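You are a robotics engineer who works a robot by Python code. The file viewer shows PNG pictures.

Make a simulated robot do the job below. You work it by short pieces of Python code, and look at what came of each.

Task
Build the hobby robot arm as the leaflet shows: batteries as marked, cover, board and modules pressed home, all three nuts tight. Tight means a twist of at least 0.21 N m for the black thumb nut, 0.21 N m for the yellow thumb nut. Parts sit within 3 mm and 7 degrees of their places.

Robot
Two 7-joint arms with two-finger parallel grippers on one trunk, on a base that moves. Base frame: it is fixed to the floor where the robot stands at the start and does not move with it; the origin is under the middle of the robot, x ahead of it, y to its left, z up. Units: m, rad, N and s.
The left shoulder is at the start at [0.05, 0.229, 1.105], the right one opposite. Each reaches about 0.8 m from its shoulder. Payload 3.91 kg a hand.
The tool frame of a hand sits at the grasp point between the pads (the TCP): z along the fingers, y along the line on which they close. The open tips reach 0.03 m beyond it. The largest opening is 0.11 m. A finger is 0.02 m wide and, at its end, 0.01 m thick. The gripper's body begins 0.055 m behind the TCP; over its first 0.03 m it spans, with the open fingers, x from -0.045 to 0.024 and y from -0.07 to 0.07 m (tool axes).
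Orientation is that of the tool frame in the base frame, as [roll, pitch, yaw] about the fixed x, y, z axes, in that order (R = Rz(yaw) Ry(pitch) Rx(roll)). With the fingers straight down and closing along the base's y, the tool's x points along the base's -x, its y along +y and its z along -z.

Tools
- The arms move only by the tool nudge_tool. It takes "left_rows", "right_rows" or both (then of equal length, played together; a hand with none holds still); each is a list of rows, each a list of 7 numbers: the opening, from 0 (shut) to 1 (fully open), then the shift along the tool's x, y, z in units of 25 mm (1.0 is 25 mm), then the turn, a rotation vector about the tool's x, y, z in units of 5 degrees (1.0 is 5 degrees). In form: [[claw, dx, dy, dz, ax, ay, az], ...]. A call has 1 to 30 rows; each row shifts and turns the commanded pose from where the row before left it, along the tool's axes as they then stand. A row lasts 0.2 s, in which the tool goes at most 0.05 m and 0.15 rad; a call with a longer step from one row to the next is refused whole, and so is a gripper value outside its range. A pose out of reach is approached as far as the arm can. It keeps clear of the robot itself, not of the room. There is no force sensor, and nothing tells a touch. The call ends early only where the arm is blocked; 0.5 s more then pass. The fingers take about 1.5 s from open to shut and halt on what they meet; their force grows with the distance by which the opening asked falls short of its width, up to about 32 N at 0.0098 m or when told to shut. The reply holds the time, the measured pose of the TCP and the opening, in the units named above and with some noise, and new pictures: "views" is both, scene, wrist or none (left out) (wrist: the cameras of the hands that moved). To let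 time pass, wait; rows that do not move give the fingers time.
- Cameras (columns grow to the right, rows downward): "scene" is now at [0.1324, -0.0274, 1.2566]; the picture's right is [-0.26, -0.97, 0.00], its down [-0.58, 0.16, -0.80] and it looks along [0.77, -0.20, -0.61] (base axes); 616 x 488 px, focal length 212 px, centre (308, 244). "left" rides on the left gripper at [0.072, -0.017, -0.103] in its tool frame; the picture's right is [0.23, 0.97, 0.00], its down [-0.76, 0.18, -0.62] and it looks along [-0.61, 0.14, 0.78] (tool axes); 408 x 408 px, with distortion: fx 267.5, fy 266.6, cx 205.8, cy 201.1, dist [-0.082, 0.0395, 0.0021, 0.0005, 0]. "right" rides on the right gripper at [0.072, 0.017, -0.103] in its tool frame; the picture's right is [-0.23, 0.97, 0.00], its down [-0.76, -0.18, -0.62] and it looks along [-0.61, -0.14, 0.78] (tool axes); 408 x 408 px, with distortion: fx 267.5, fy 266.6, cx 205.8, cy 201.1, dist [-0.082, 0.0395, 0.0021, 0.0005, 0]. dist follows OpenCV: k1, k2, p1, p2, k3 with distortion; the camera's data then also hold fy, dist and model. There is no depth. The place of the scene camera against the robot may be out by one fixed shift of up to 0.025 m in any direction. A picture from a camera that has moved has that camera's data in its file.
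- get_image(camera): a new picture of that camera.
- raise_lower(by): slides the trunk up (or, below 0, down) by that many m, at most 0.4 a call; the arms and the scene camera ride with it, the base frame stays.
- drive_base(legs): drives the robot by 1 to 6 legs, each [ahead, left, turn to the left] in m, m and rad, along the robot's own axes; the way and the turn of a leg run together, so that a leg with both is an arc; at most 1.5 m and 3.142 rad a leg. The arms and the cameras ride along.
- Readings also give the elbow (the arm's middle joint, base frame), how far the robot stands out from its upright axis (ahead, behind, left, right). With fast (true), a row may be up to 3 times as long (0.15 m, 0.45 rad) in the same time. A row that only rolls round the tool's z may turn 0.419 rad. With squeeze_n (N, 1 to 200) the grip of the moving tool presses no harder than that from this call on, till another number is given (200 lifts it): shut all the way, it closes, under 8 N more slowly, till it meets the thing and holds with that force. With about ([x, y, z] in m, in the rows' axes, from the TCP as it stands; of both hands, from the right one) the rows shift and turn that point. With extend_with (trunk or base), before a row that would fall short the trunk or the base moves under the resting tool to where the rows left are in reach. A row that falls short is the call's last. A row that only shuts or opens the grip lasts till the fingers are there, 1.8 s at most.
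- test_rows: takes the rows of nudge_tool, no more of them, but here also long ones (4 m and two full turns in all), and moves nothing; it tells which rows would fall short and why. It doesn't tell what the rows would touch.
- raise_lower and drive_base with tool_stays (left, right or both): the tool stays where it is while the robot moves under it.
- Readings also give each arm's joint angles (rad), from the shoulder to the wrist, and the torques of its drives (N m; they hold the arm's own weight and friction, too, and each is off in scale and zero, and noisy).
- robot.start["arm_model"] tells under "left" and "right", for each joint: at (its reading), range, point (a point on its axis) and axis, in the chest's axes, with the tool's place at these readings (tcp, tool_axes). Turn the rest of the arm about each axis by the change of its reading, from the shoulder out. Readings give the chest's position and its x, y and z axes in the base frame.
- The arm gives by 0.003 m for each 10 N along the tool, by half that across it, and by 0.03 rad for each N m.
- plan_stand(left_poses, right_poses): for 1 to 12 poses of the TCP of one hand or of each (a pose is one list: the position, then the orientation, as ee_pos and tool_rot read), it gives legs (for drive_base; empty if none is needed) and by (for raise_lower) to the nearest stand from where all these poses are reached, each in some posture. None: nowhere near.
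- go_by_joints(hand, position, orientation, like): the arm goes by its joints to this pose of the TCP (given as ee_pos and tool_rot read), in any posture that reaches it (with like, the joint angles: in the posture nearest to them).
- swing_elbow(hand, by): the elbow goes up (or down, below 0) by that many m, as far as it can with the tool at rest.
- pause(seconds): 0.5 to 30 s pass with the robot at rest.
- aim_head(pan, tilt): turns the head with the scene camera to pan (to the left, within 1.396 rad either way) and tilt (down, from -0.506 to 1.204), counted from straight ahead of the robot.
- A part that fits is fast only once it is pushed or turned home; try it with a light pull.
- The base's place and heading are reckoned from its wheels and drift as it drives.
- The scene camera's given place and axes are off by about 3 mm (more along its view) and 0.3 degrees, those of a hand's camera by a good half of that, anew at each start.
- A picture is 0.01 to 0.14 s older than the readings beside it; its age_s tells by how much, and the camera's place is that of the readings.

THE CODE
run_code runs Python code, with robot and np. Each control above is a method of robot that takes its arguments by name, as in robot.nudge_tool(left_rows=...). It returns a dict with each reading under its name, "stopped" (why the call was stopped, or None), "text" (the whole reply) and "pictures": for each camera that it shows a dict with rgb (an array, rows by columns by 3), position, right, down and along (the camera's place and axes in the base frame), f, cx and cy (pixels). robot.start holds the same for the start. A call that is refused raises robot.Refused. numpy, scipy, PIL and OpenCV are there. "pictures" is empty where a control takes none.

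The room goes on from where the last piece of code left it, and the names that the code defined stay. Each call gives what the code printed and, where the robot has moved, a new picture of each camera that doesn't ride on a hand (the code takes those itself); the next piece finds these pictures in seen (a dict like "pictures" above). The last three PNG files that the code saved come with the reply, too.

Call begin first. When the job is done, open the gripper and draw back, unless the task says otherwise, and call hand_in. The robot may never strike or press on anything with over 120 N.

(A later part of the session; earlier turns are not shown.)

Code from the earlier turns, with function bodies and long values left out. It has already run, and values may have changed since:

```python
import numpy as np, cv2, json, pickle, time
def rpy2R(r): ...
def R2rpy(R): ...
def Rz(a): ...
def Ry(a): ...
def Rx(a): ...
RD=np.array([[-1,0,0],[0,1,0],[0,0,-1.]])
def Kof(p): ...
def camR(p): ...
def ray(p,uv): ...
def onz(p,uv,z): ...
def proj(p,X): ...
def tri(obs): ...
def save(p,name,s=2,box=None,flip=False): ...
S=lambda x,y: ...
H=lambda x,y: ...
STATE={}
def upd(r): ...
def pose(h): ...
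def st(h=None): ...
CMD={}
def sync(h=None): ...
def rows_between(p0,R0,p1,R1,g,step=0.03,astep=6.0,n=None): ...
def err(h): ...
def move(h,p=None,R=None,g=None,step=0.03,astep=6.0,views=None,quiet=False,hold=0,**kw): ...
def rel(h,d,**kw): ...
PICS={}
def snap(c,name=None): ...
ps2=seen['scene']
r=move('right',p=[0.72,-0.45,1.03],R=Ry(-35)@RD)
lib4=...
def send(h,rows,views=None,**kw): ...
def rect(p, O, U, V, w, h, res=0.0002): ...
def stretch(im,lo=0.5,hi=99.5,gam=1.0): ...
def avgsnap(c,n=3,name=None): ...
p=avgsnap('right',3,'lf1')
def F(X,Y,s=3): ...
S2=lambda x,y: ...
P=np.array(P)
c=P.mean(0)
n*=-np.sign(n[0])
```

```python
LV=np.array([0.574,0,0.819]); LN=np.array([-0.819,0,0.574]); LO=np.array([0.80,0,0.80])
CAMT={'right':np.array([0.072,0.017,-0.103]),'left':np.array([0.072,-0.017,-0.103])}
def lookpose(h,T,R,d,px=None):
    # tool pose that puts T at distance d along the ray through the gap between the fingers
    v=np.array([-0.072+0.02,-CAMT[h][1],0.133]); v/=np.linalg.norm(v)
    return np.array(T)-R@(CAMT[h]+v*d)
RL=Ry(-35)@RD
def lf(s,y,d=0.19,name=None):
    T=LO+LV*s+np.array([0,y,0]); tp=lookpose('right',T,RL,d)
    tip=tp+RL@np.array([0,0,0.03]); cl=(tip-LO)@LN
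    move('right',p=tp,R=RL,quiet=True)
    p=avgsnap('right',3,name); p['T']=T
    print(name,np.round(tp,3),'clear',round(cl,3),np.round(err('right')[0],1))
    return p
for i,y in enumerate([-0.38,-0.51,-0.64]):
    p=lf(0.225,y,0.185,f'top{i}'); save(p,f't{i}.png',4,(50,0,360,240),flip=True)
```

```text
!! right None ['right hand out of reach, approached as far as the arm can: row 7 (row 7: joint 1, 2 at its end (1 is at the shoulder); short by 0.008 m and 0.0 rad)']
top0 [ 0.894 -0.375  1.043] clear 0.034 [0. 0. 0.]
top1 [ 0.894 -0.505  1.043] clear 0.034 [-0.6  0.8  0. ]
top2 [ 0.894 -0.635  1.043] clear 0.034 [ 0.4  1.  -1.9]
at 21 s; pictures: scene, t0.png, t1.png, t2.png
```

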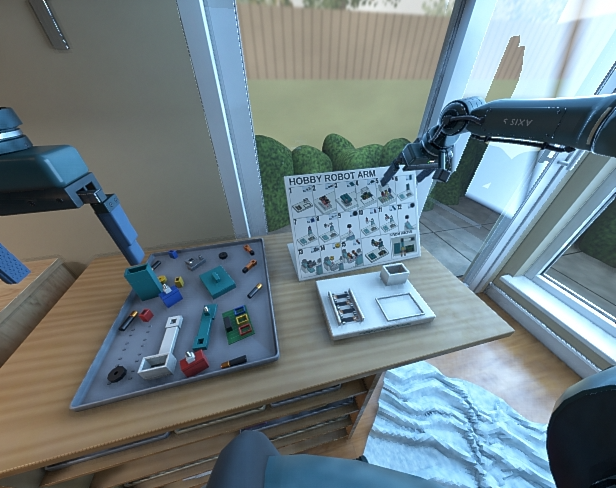

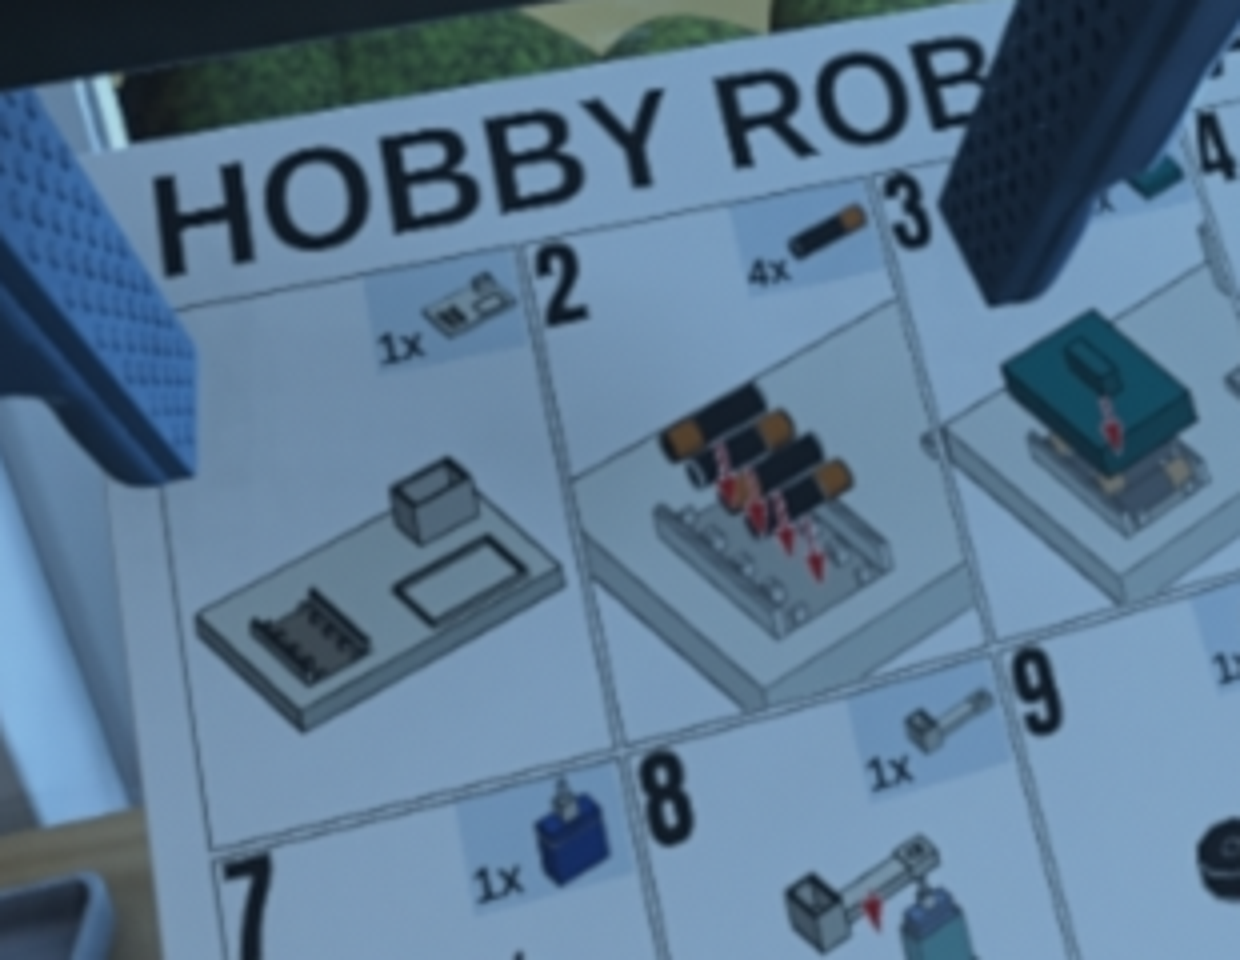

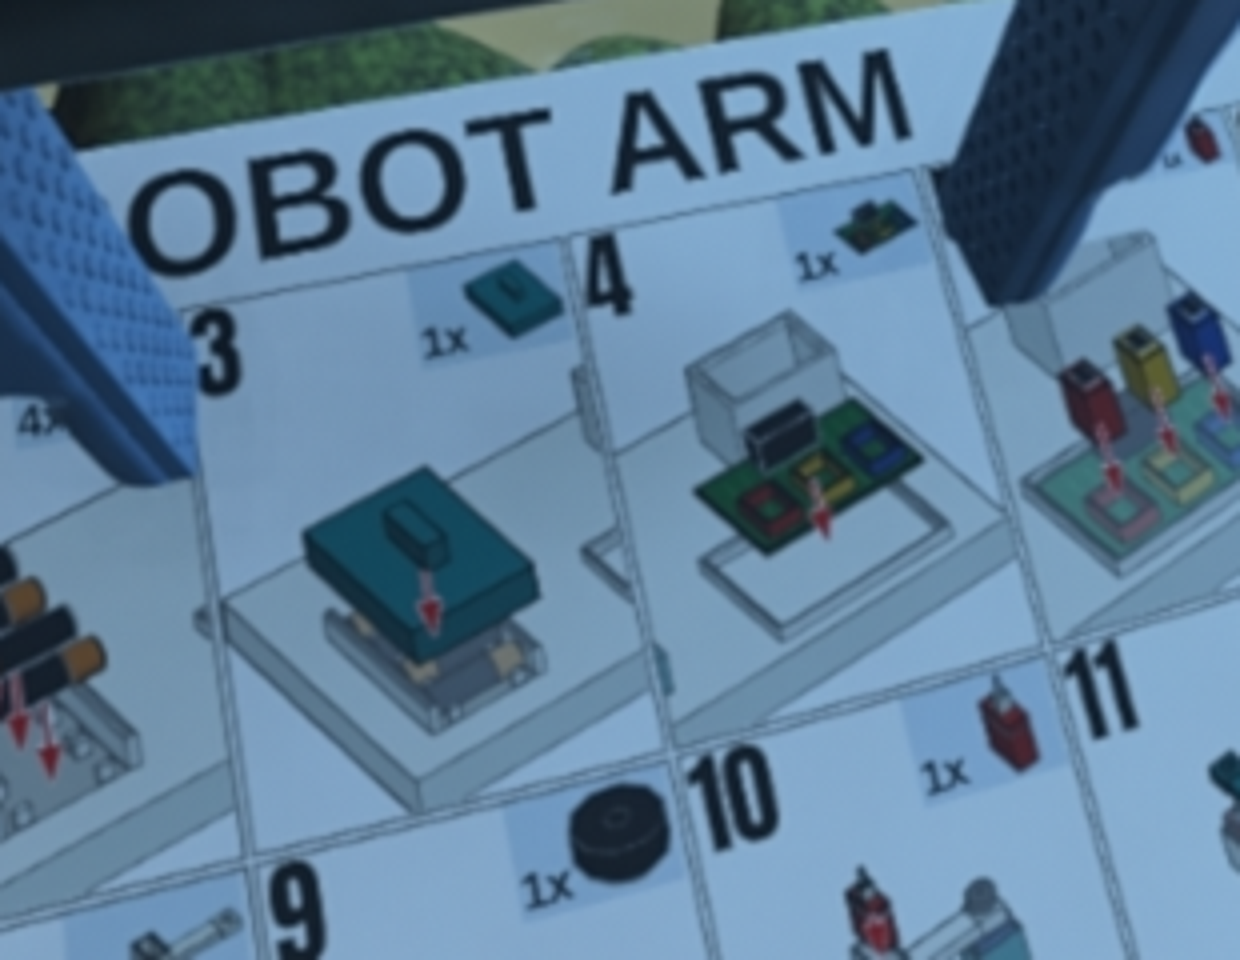

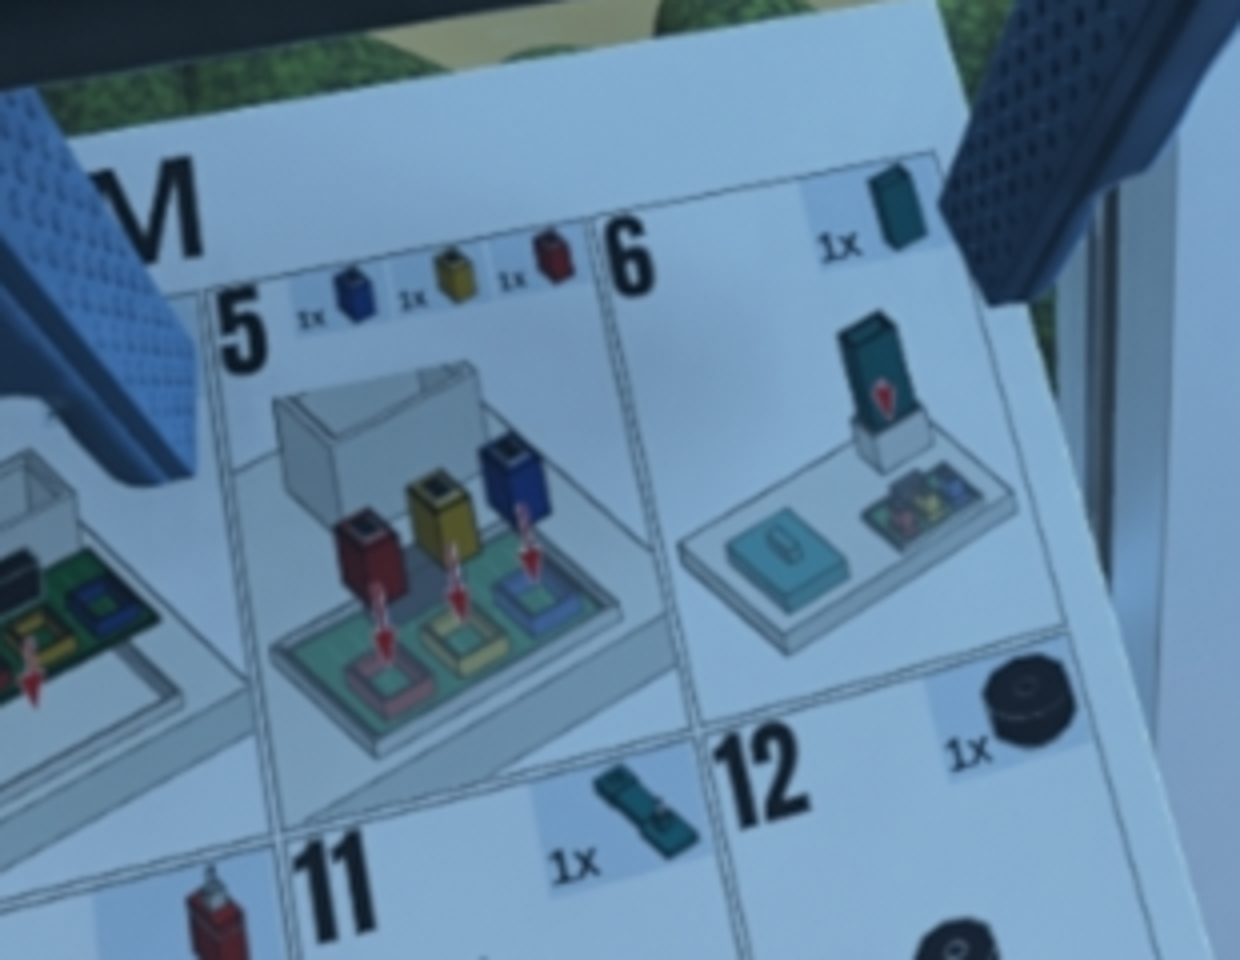

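```python
for i,y in enumerate([-0.64,-0.51,-0.38]):
    p=lf(0.135,y,0.18,f'mid{i}'); save(p,f't{i}.png',4,(50,0,360,240),flip=True)
```

```text
mid0 [ 0.847 -0.636  0.967] clear 0.029 [ 0.3 -1.6 -2.4]
mid1 [ 0.847 -0.506  0.967] clear 0.029 [-1.   0.3 -3. ]
mid2 [ 0.847 -0.376  0.967] clear 0.029 [-0.5 -0.5 -1.7]
at 25 s; pictures: scene, t0.png, t1.png, t2.png
```

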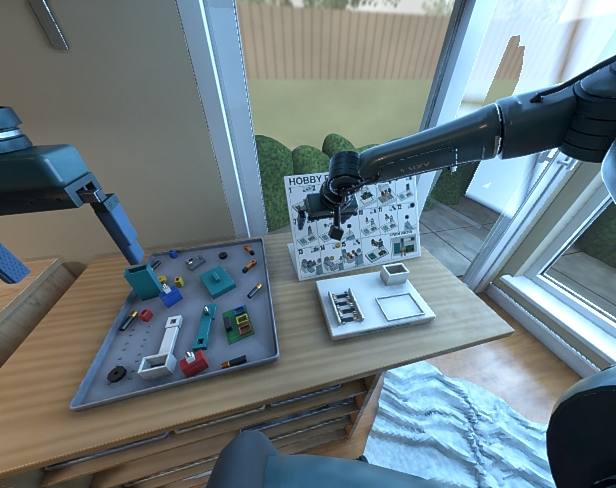

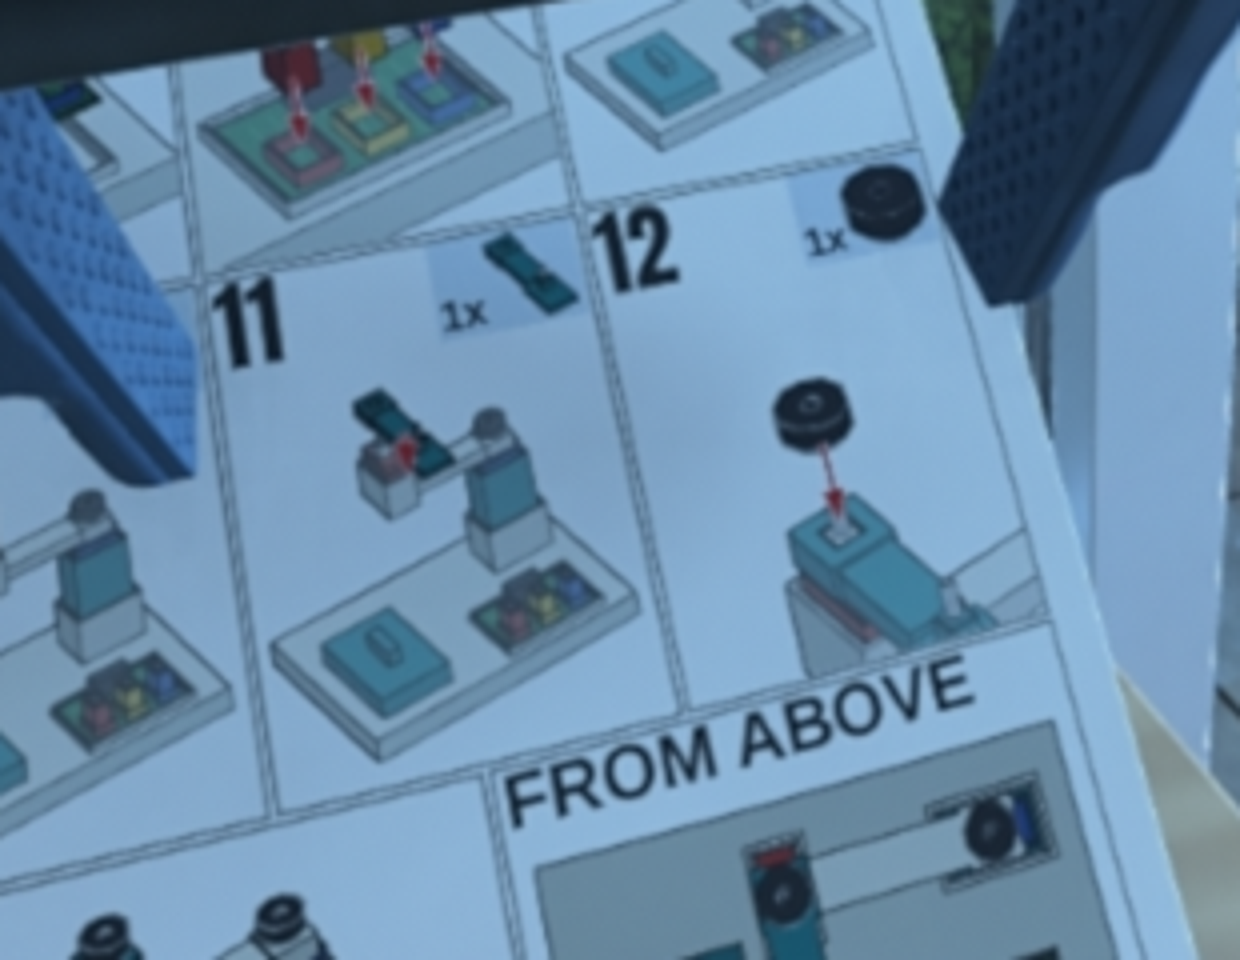

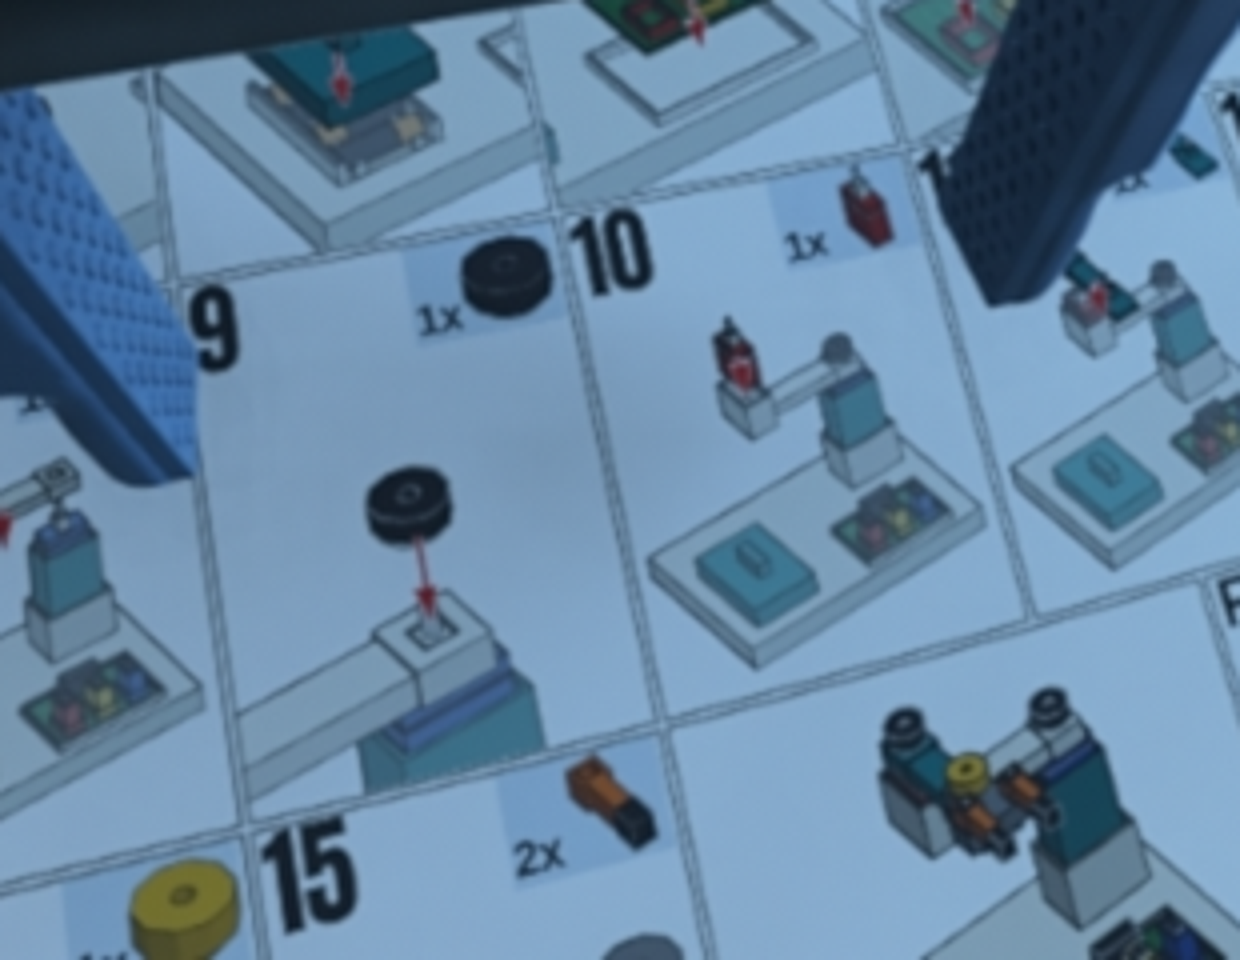

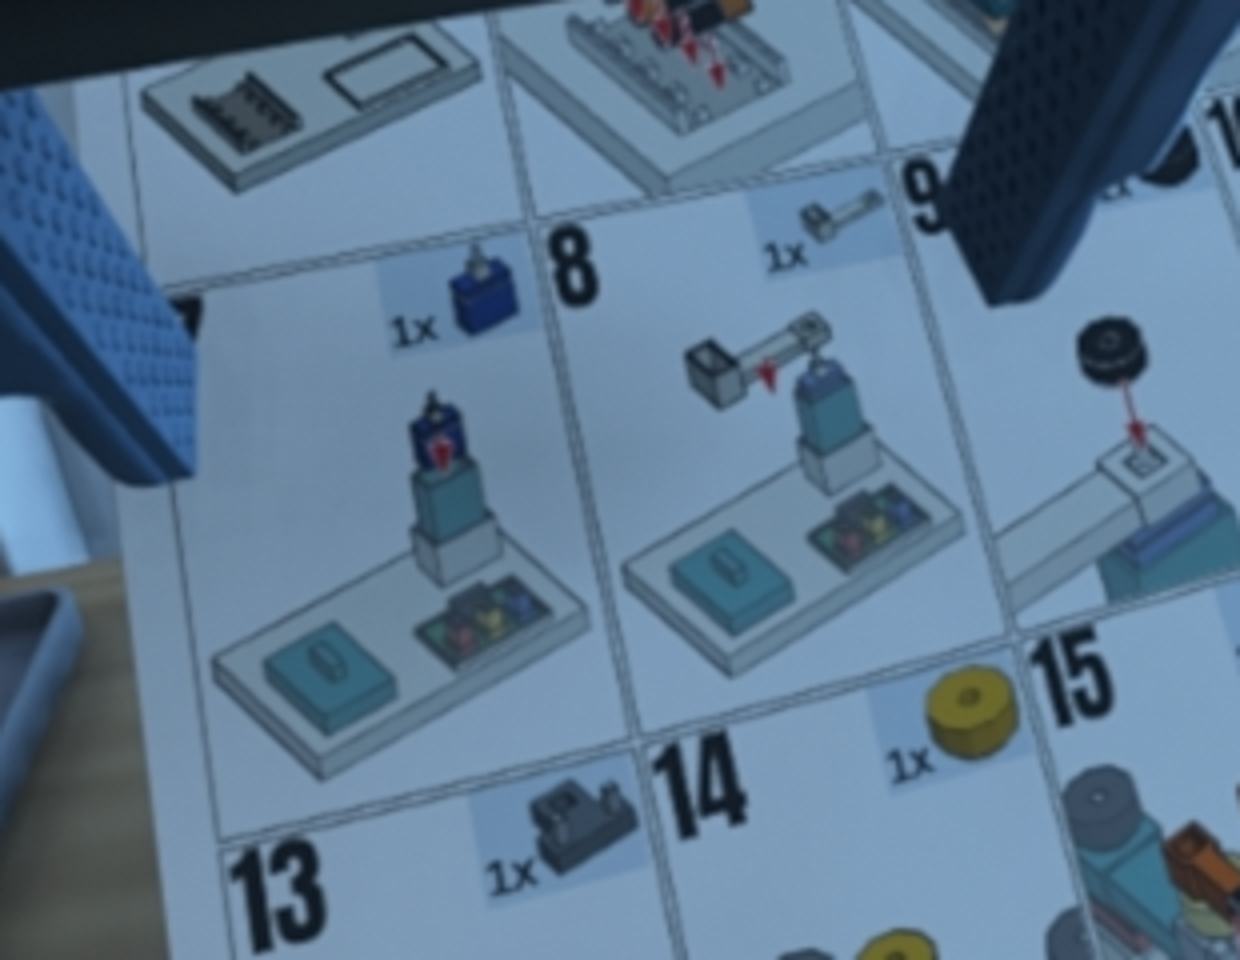

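```python
for i,y in enumerate([-0.39,-0.52,-0.65]):
    p=lf(0.058,y,0.18,f'bot{i}'); save(p,f't{i}.png',4,(50,0,360,240),flip=True)
```

```text
bot0 [ 0.803 -0.386  0.903] clear 0.029 [ 0.2  0.  -1.8]
bot1 [ 0.803 -0.516  0.903] clear 0.029 [ 1.   0.5 -3. ]
bot2 [ 0.803 -0.646  0.903] clear 0.029 [-0.3 -2.6 -3. ]
at 29 s; pictures: scene, t0.png, t1.png, t2.png
```

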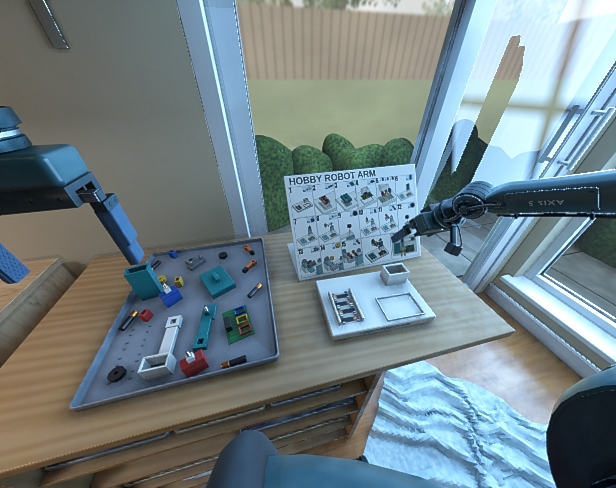

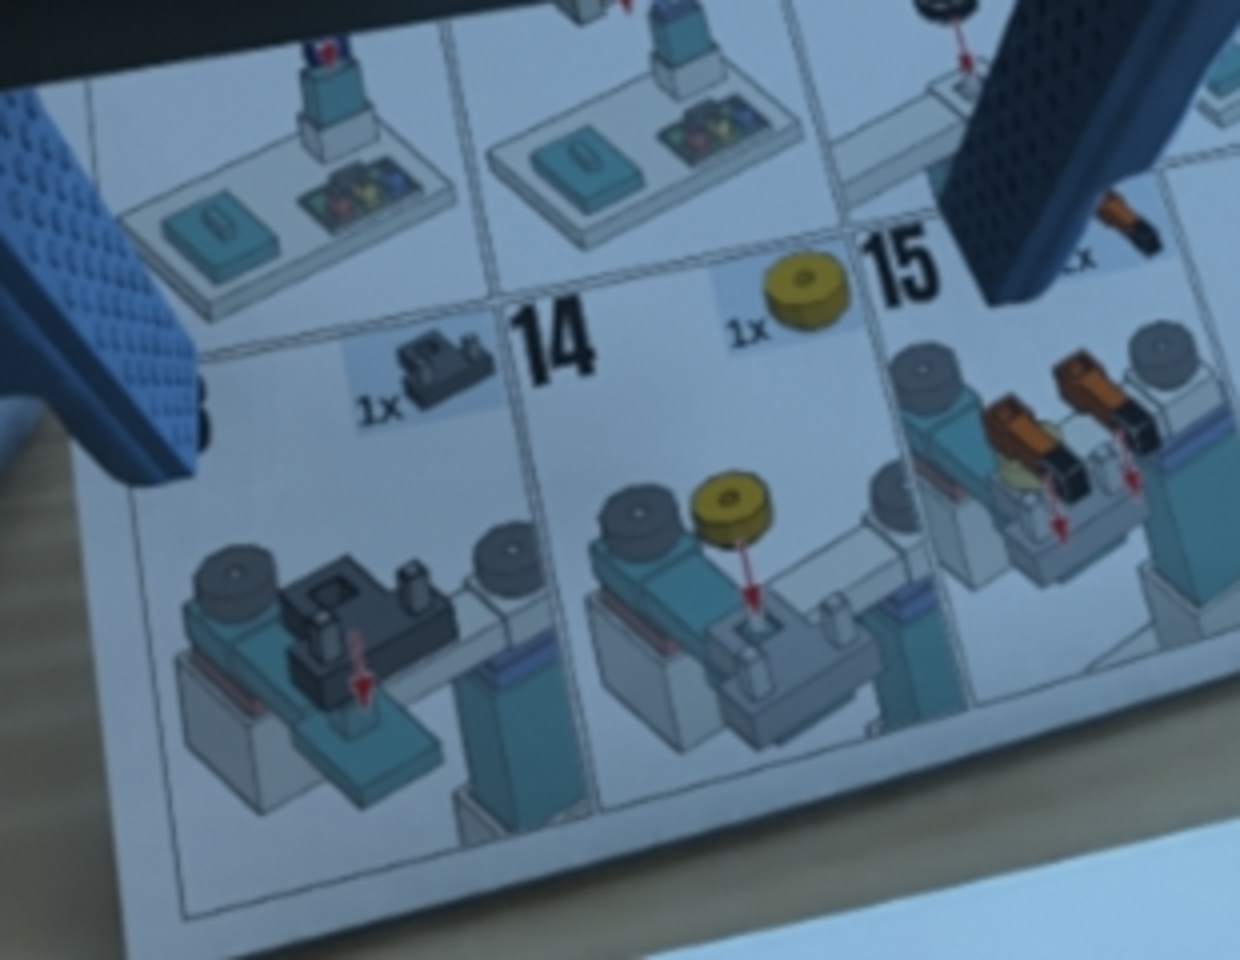

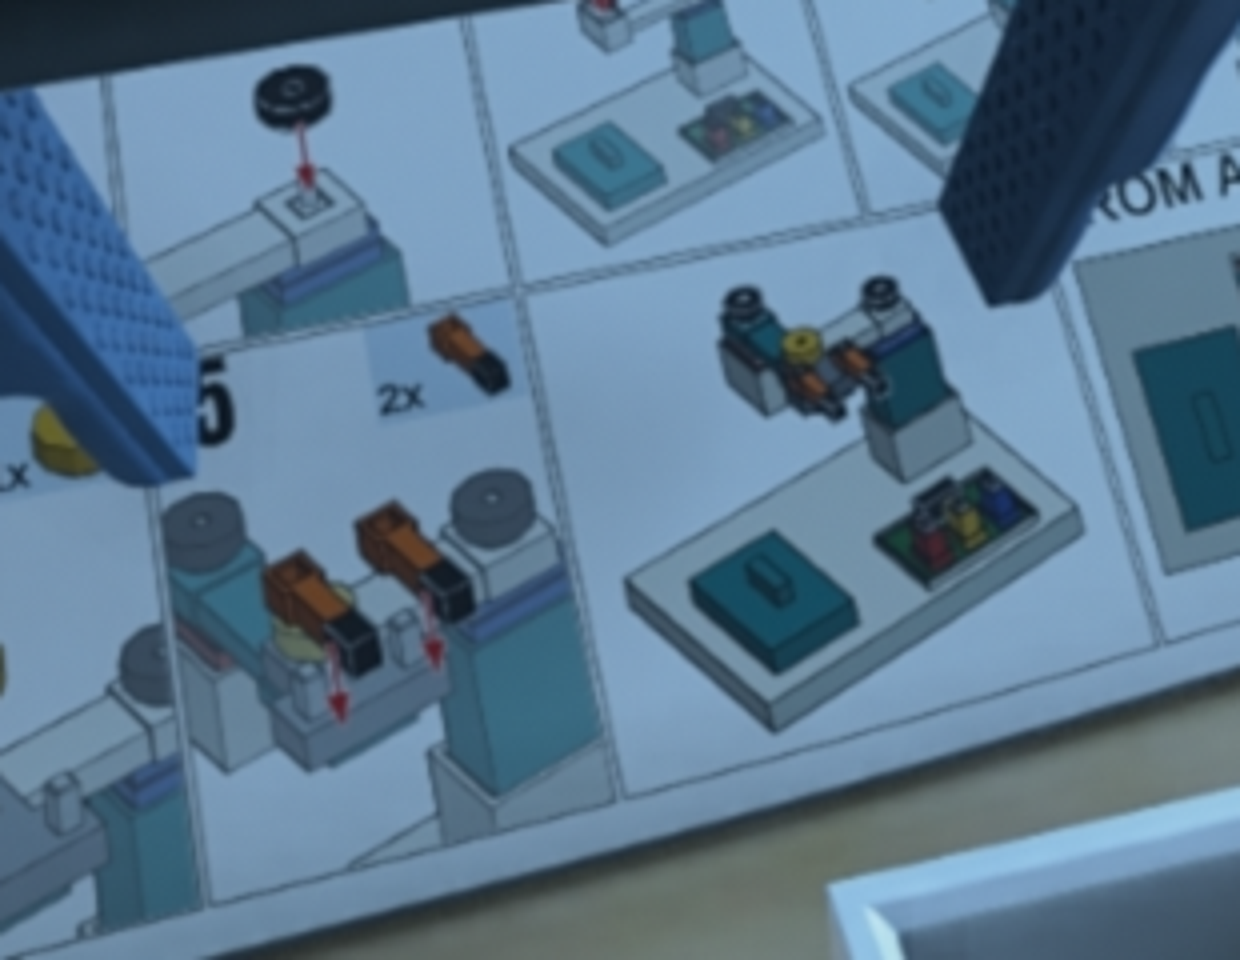

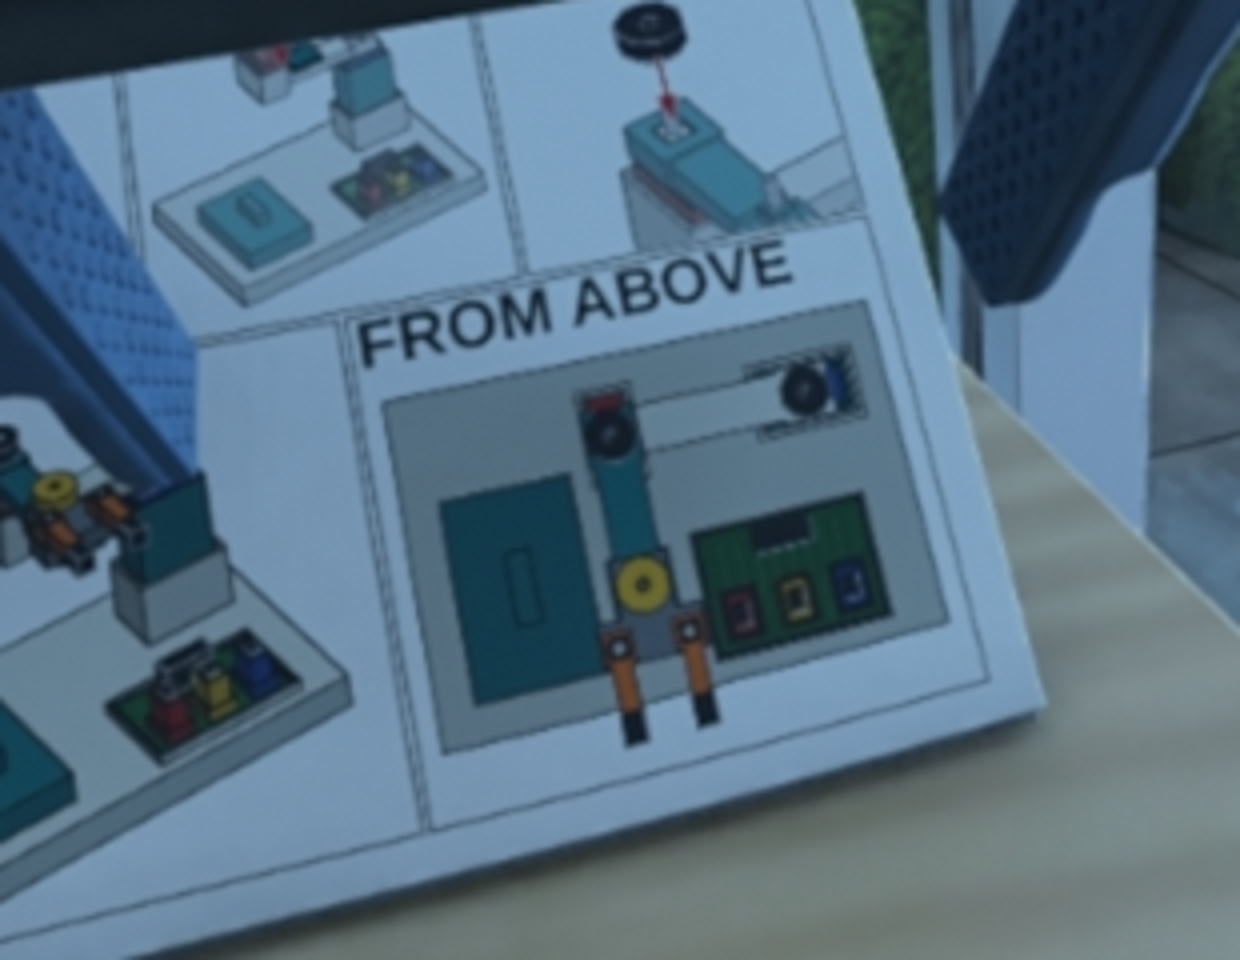

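```python
pickle.dump(PICS,open('pics.pkl','wb'))
move('right',p=[0.72,-0.55,0.99],R=RL)
def view(h,T,R,d,name,n=2,via=None):
    tp=lookpose(h,T,R,d)
    move(h,p=tp,R=R,quiet=True,hold=1)
    p=avgsnap(h,n,name); p['T']=np.array(T)
    print(name,np.round(tp,3),'err',np.round(err(h)[0],1),'q',np.round(STATE[h+'_joint angles'],2))
    return p
p=view('right',[0.69,-0.47,0.82],RD,0.28,'b0'); save(p,'t0.png',3,(0,0,408,240),flip=True)
p=view('right',[0.67,-0.40,0.82],Ry(15)@RD,0.20,'b1'); save(p,'t1.png',4,(50,0,360,240),flip=True)
p=view('right',[0.70,-0.53,0.83],Ry(15)@RD,0.24,'b2'); save(p,'t2.png',4,(50,0,360,240),flip=True)
```

```text
right at [ 0.7207 -0.5511  0.9884] err mm [ 0.7 -1.1 -1.6] deg [-0.1 -0.3  0. ] open 0.11
b0 [ 0.661 -0.454  0.976] err [-0.9  1.7 -2.6] q [-0.65  2.32  0.61  2.03 -1.11  1.17 -2.33]
b1 [ 0.691 -0.393  0.899] err [ 1.1  2.  -2.8] q [-1.1   2.57  0.81  1.69 -0.98  1.25 -2.36]
b2 [ 0.717 -0.519  0.949] err [ 0.3 -1.1 -2.4] q [-0.99  2.34  0.76  1.53 -1.02  1.47 -2.68]
at 36 s; pictures: scene, t0.png, t1.png, t2.png
```

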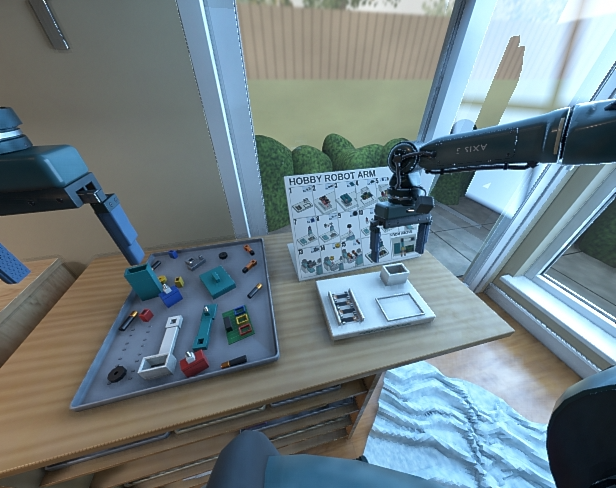

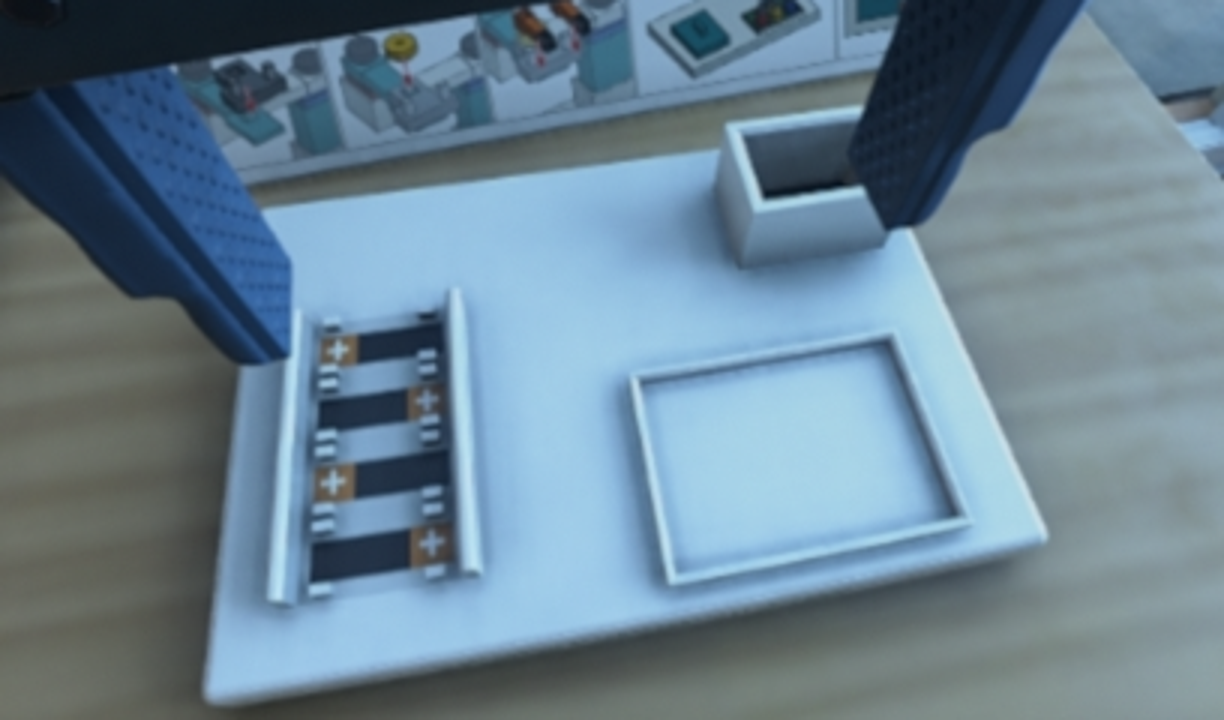

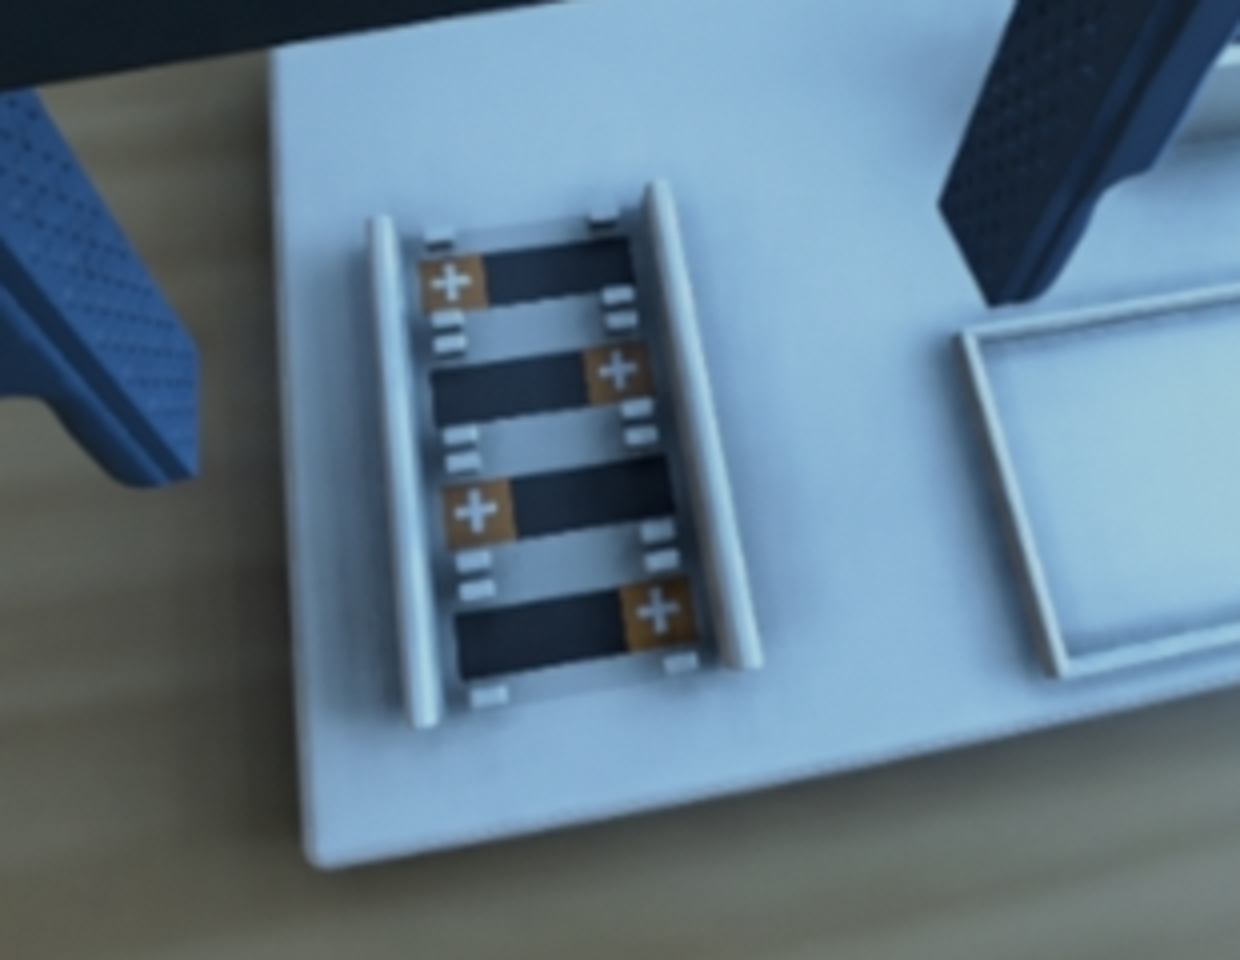

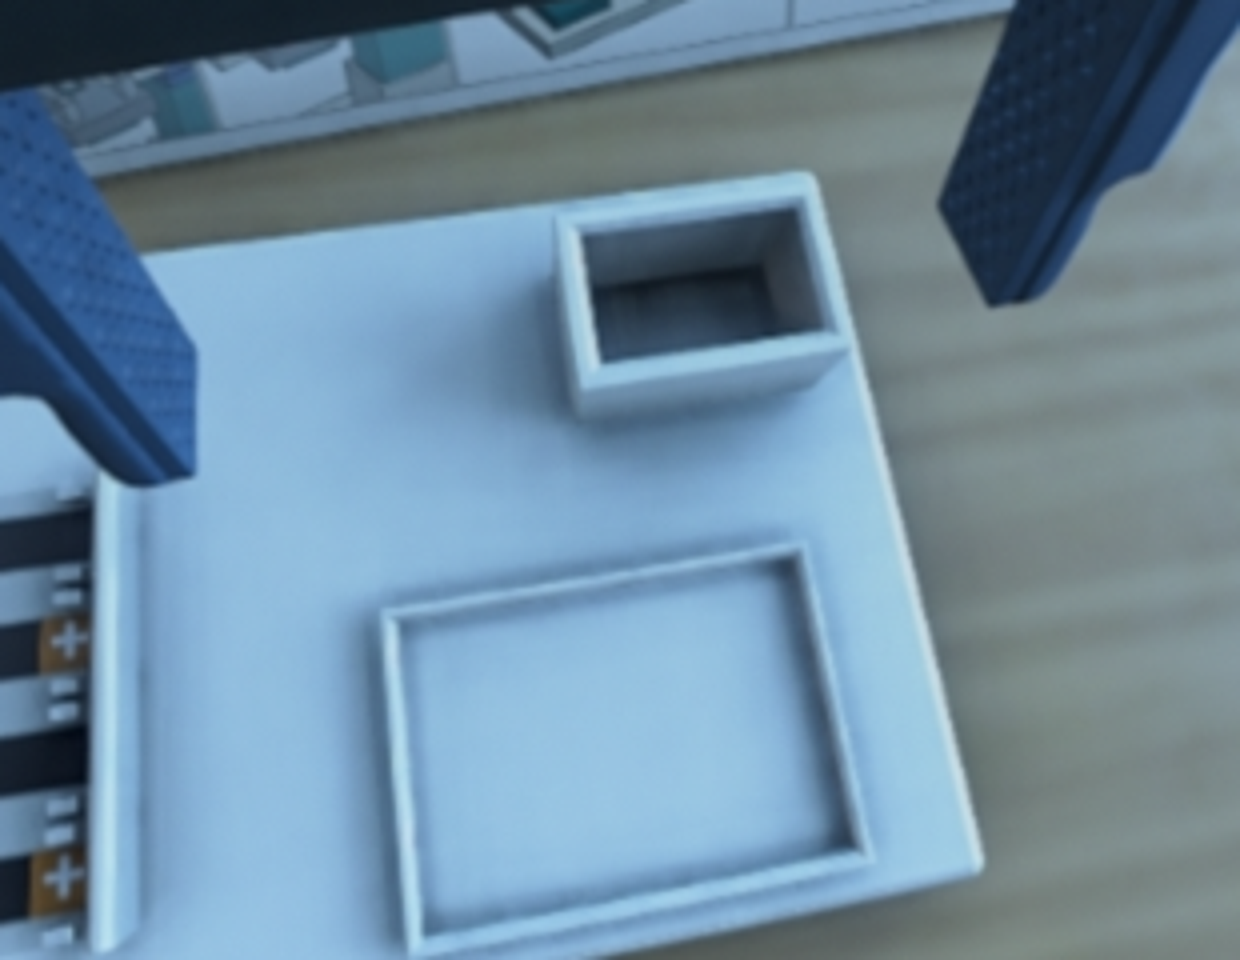

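```python
A=[];B=[]
for i in range(6):
    r=upd(robot.pause(seconds=0.5)); A.append(list(r['right_ee_pos'])+list(r['right_tool_rot'])+list(r['chest position']))
    q=snap('right'); B.append(list(q['position'])+list(q['along']))
print(np.array(A)); print(np.array(B)); print(CMD['right'][0])
move('right',p=[0.66,-0.50,1.02],R=RD)
p=view('left',[0.72,0.04,0.81],Ry(10)@RD,0.32,'tr0'); save(p,'t0.png',3,(0,0,408,260),flip=True)
p=view('left',[0.72,-0.12,0.81],Ry(10)@RD,0.32,'tr1'); save(p,'t1.png',3,(0,0,408,260),flip=True)
p=view('left',[0.93,-0.03,0.81],Ry(-10)@RD,0.34,'tr2'); save(p,'t2.png',3,(0,0,408,260),flip=True)
```

```text
[[ 0.7167 -0.5196  0.946   3.141  -0.257   3.139   0.2583 -0.1963  1.1057]
 [ 0.7167 -0.5195  0.9461  3.141  -0.257   3.139   0.2584 -0.1963  1.1057]
 [ 0.7167 -0.5195  0.9461  3.141  -0.257   3.139   0.2584 -0.1963  1.1057]
 [ 0.7167 -0.5195  0.9461  3.141  -0.257   3.139   0.2584 -0.1963  1.1057]
 [ 0.7167 -0.5196  0.9461  3.141  -0.257   3.139   0.2584 -0.1963  1.1057]
 [ 0.7167 -0.5196  0.9461  3.141  -0.257   3.139   0.2584 -0.1963  1.1057]]
[[ 0.6725 -0.5032  1.0628  0.3867 -0.1421 -0.9113]
 [ 0.6725 -0.5031  1.0629  0.3868 -0.1421 -0.9112]
 [ 0.6725 -0.5031  1.0629  0.3868 -0.1421 -0.9112]
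 [ 0.6725 -0.5032  1.0629  0.3868 -0.142  -0.9112]
 [ 0.6725 -0.5032  1.0629  0.3868 -0.142  -0.9112]
 [ 0.6725 -0.5032  1.0629  0.3868 -0.142  -0.9112]]
[ 0.7165 -0.5186  0.9487]
right at [ 0.6599 -0.5001  1.0164] err mm [-0.1 -0.1 -3.6] deg [ 0.3 -0.4 -0.1] open 0.11
tr0 [0.71  0.019 1.008] err [0.5 1.4 0.3] q [ 2.    0.76 -1.88  1.64 -1.13  1.66 -2.3 ]
tr1 [ 0.71  -0.141  1.008] err [-1.5  0.5 -0.3] q [ 1.95  0.34 -1.82  1.49 -1.05  1.57 -2.05]
tr2 [ 0.843 -0.053  1.009] err [-0.7  0.6  0.8] q [ 1.92  0.43 -1.87  1.27 -1.35  1.41 -2.35]
at 46 s; pictures: scene, t0.png, t1.png, t2.png
```

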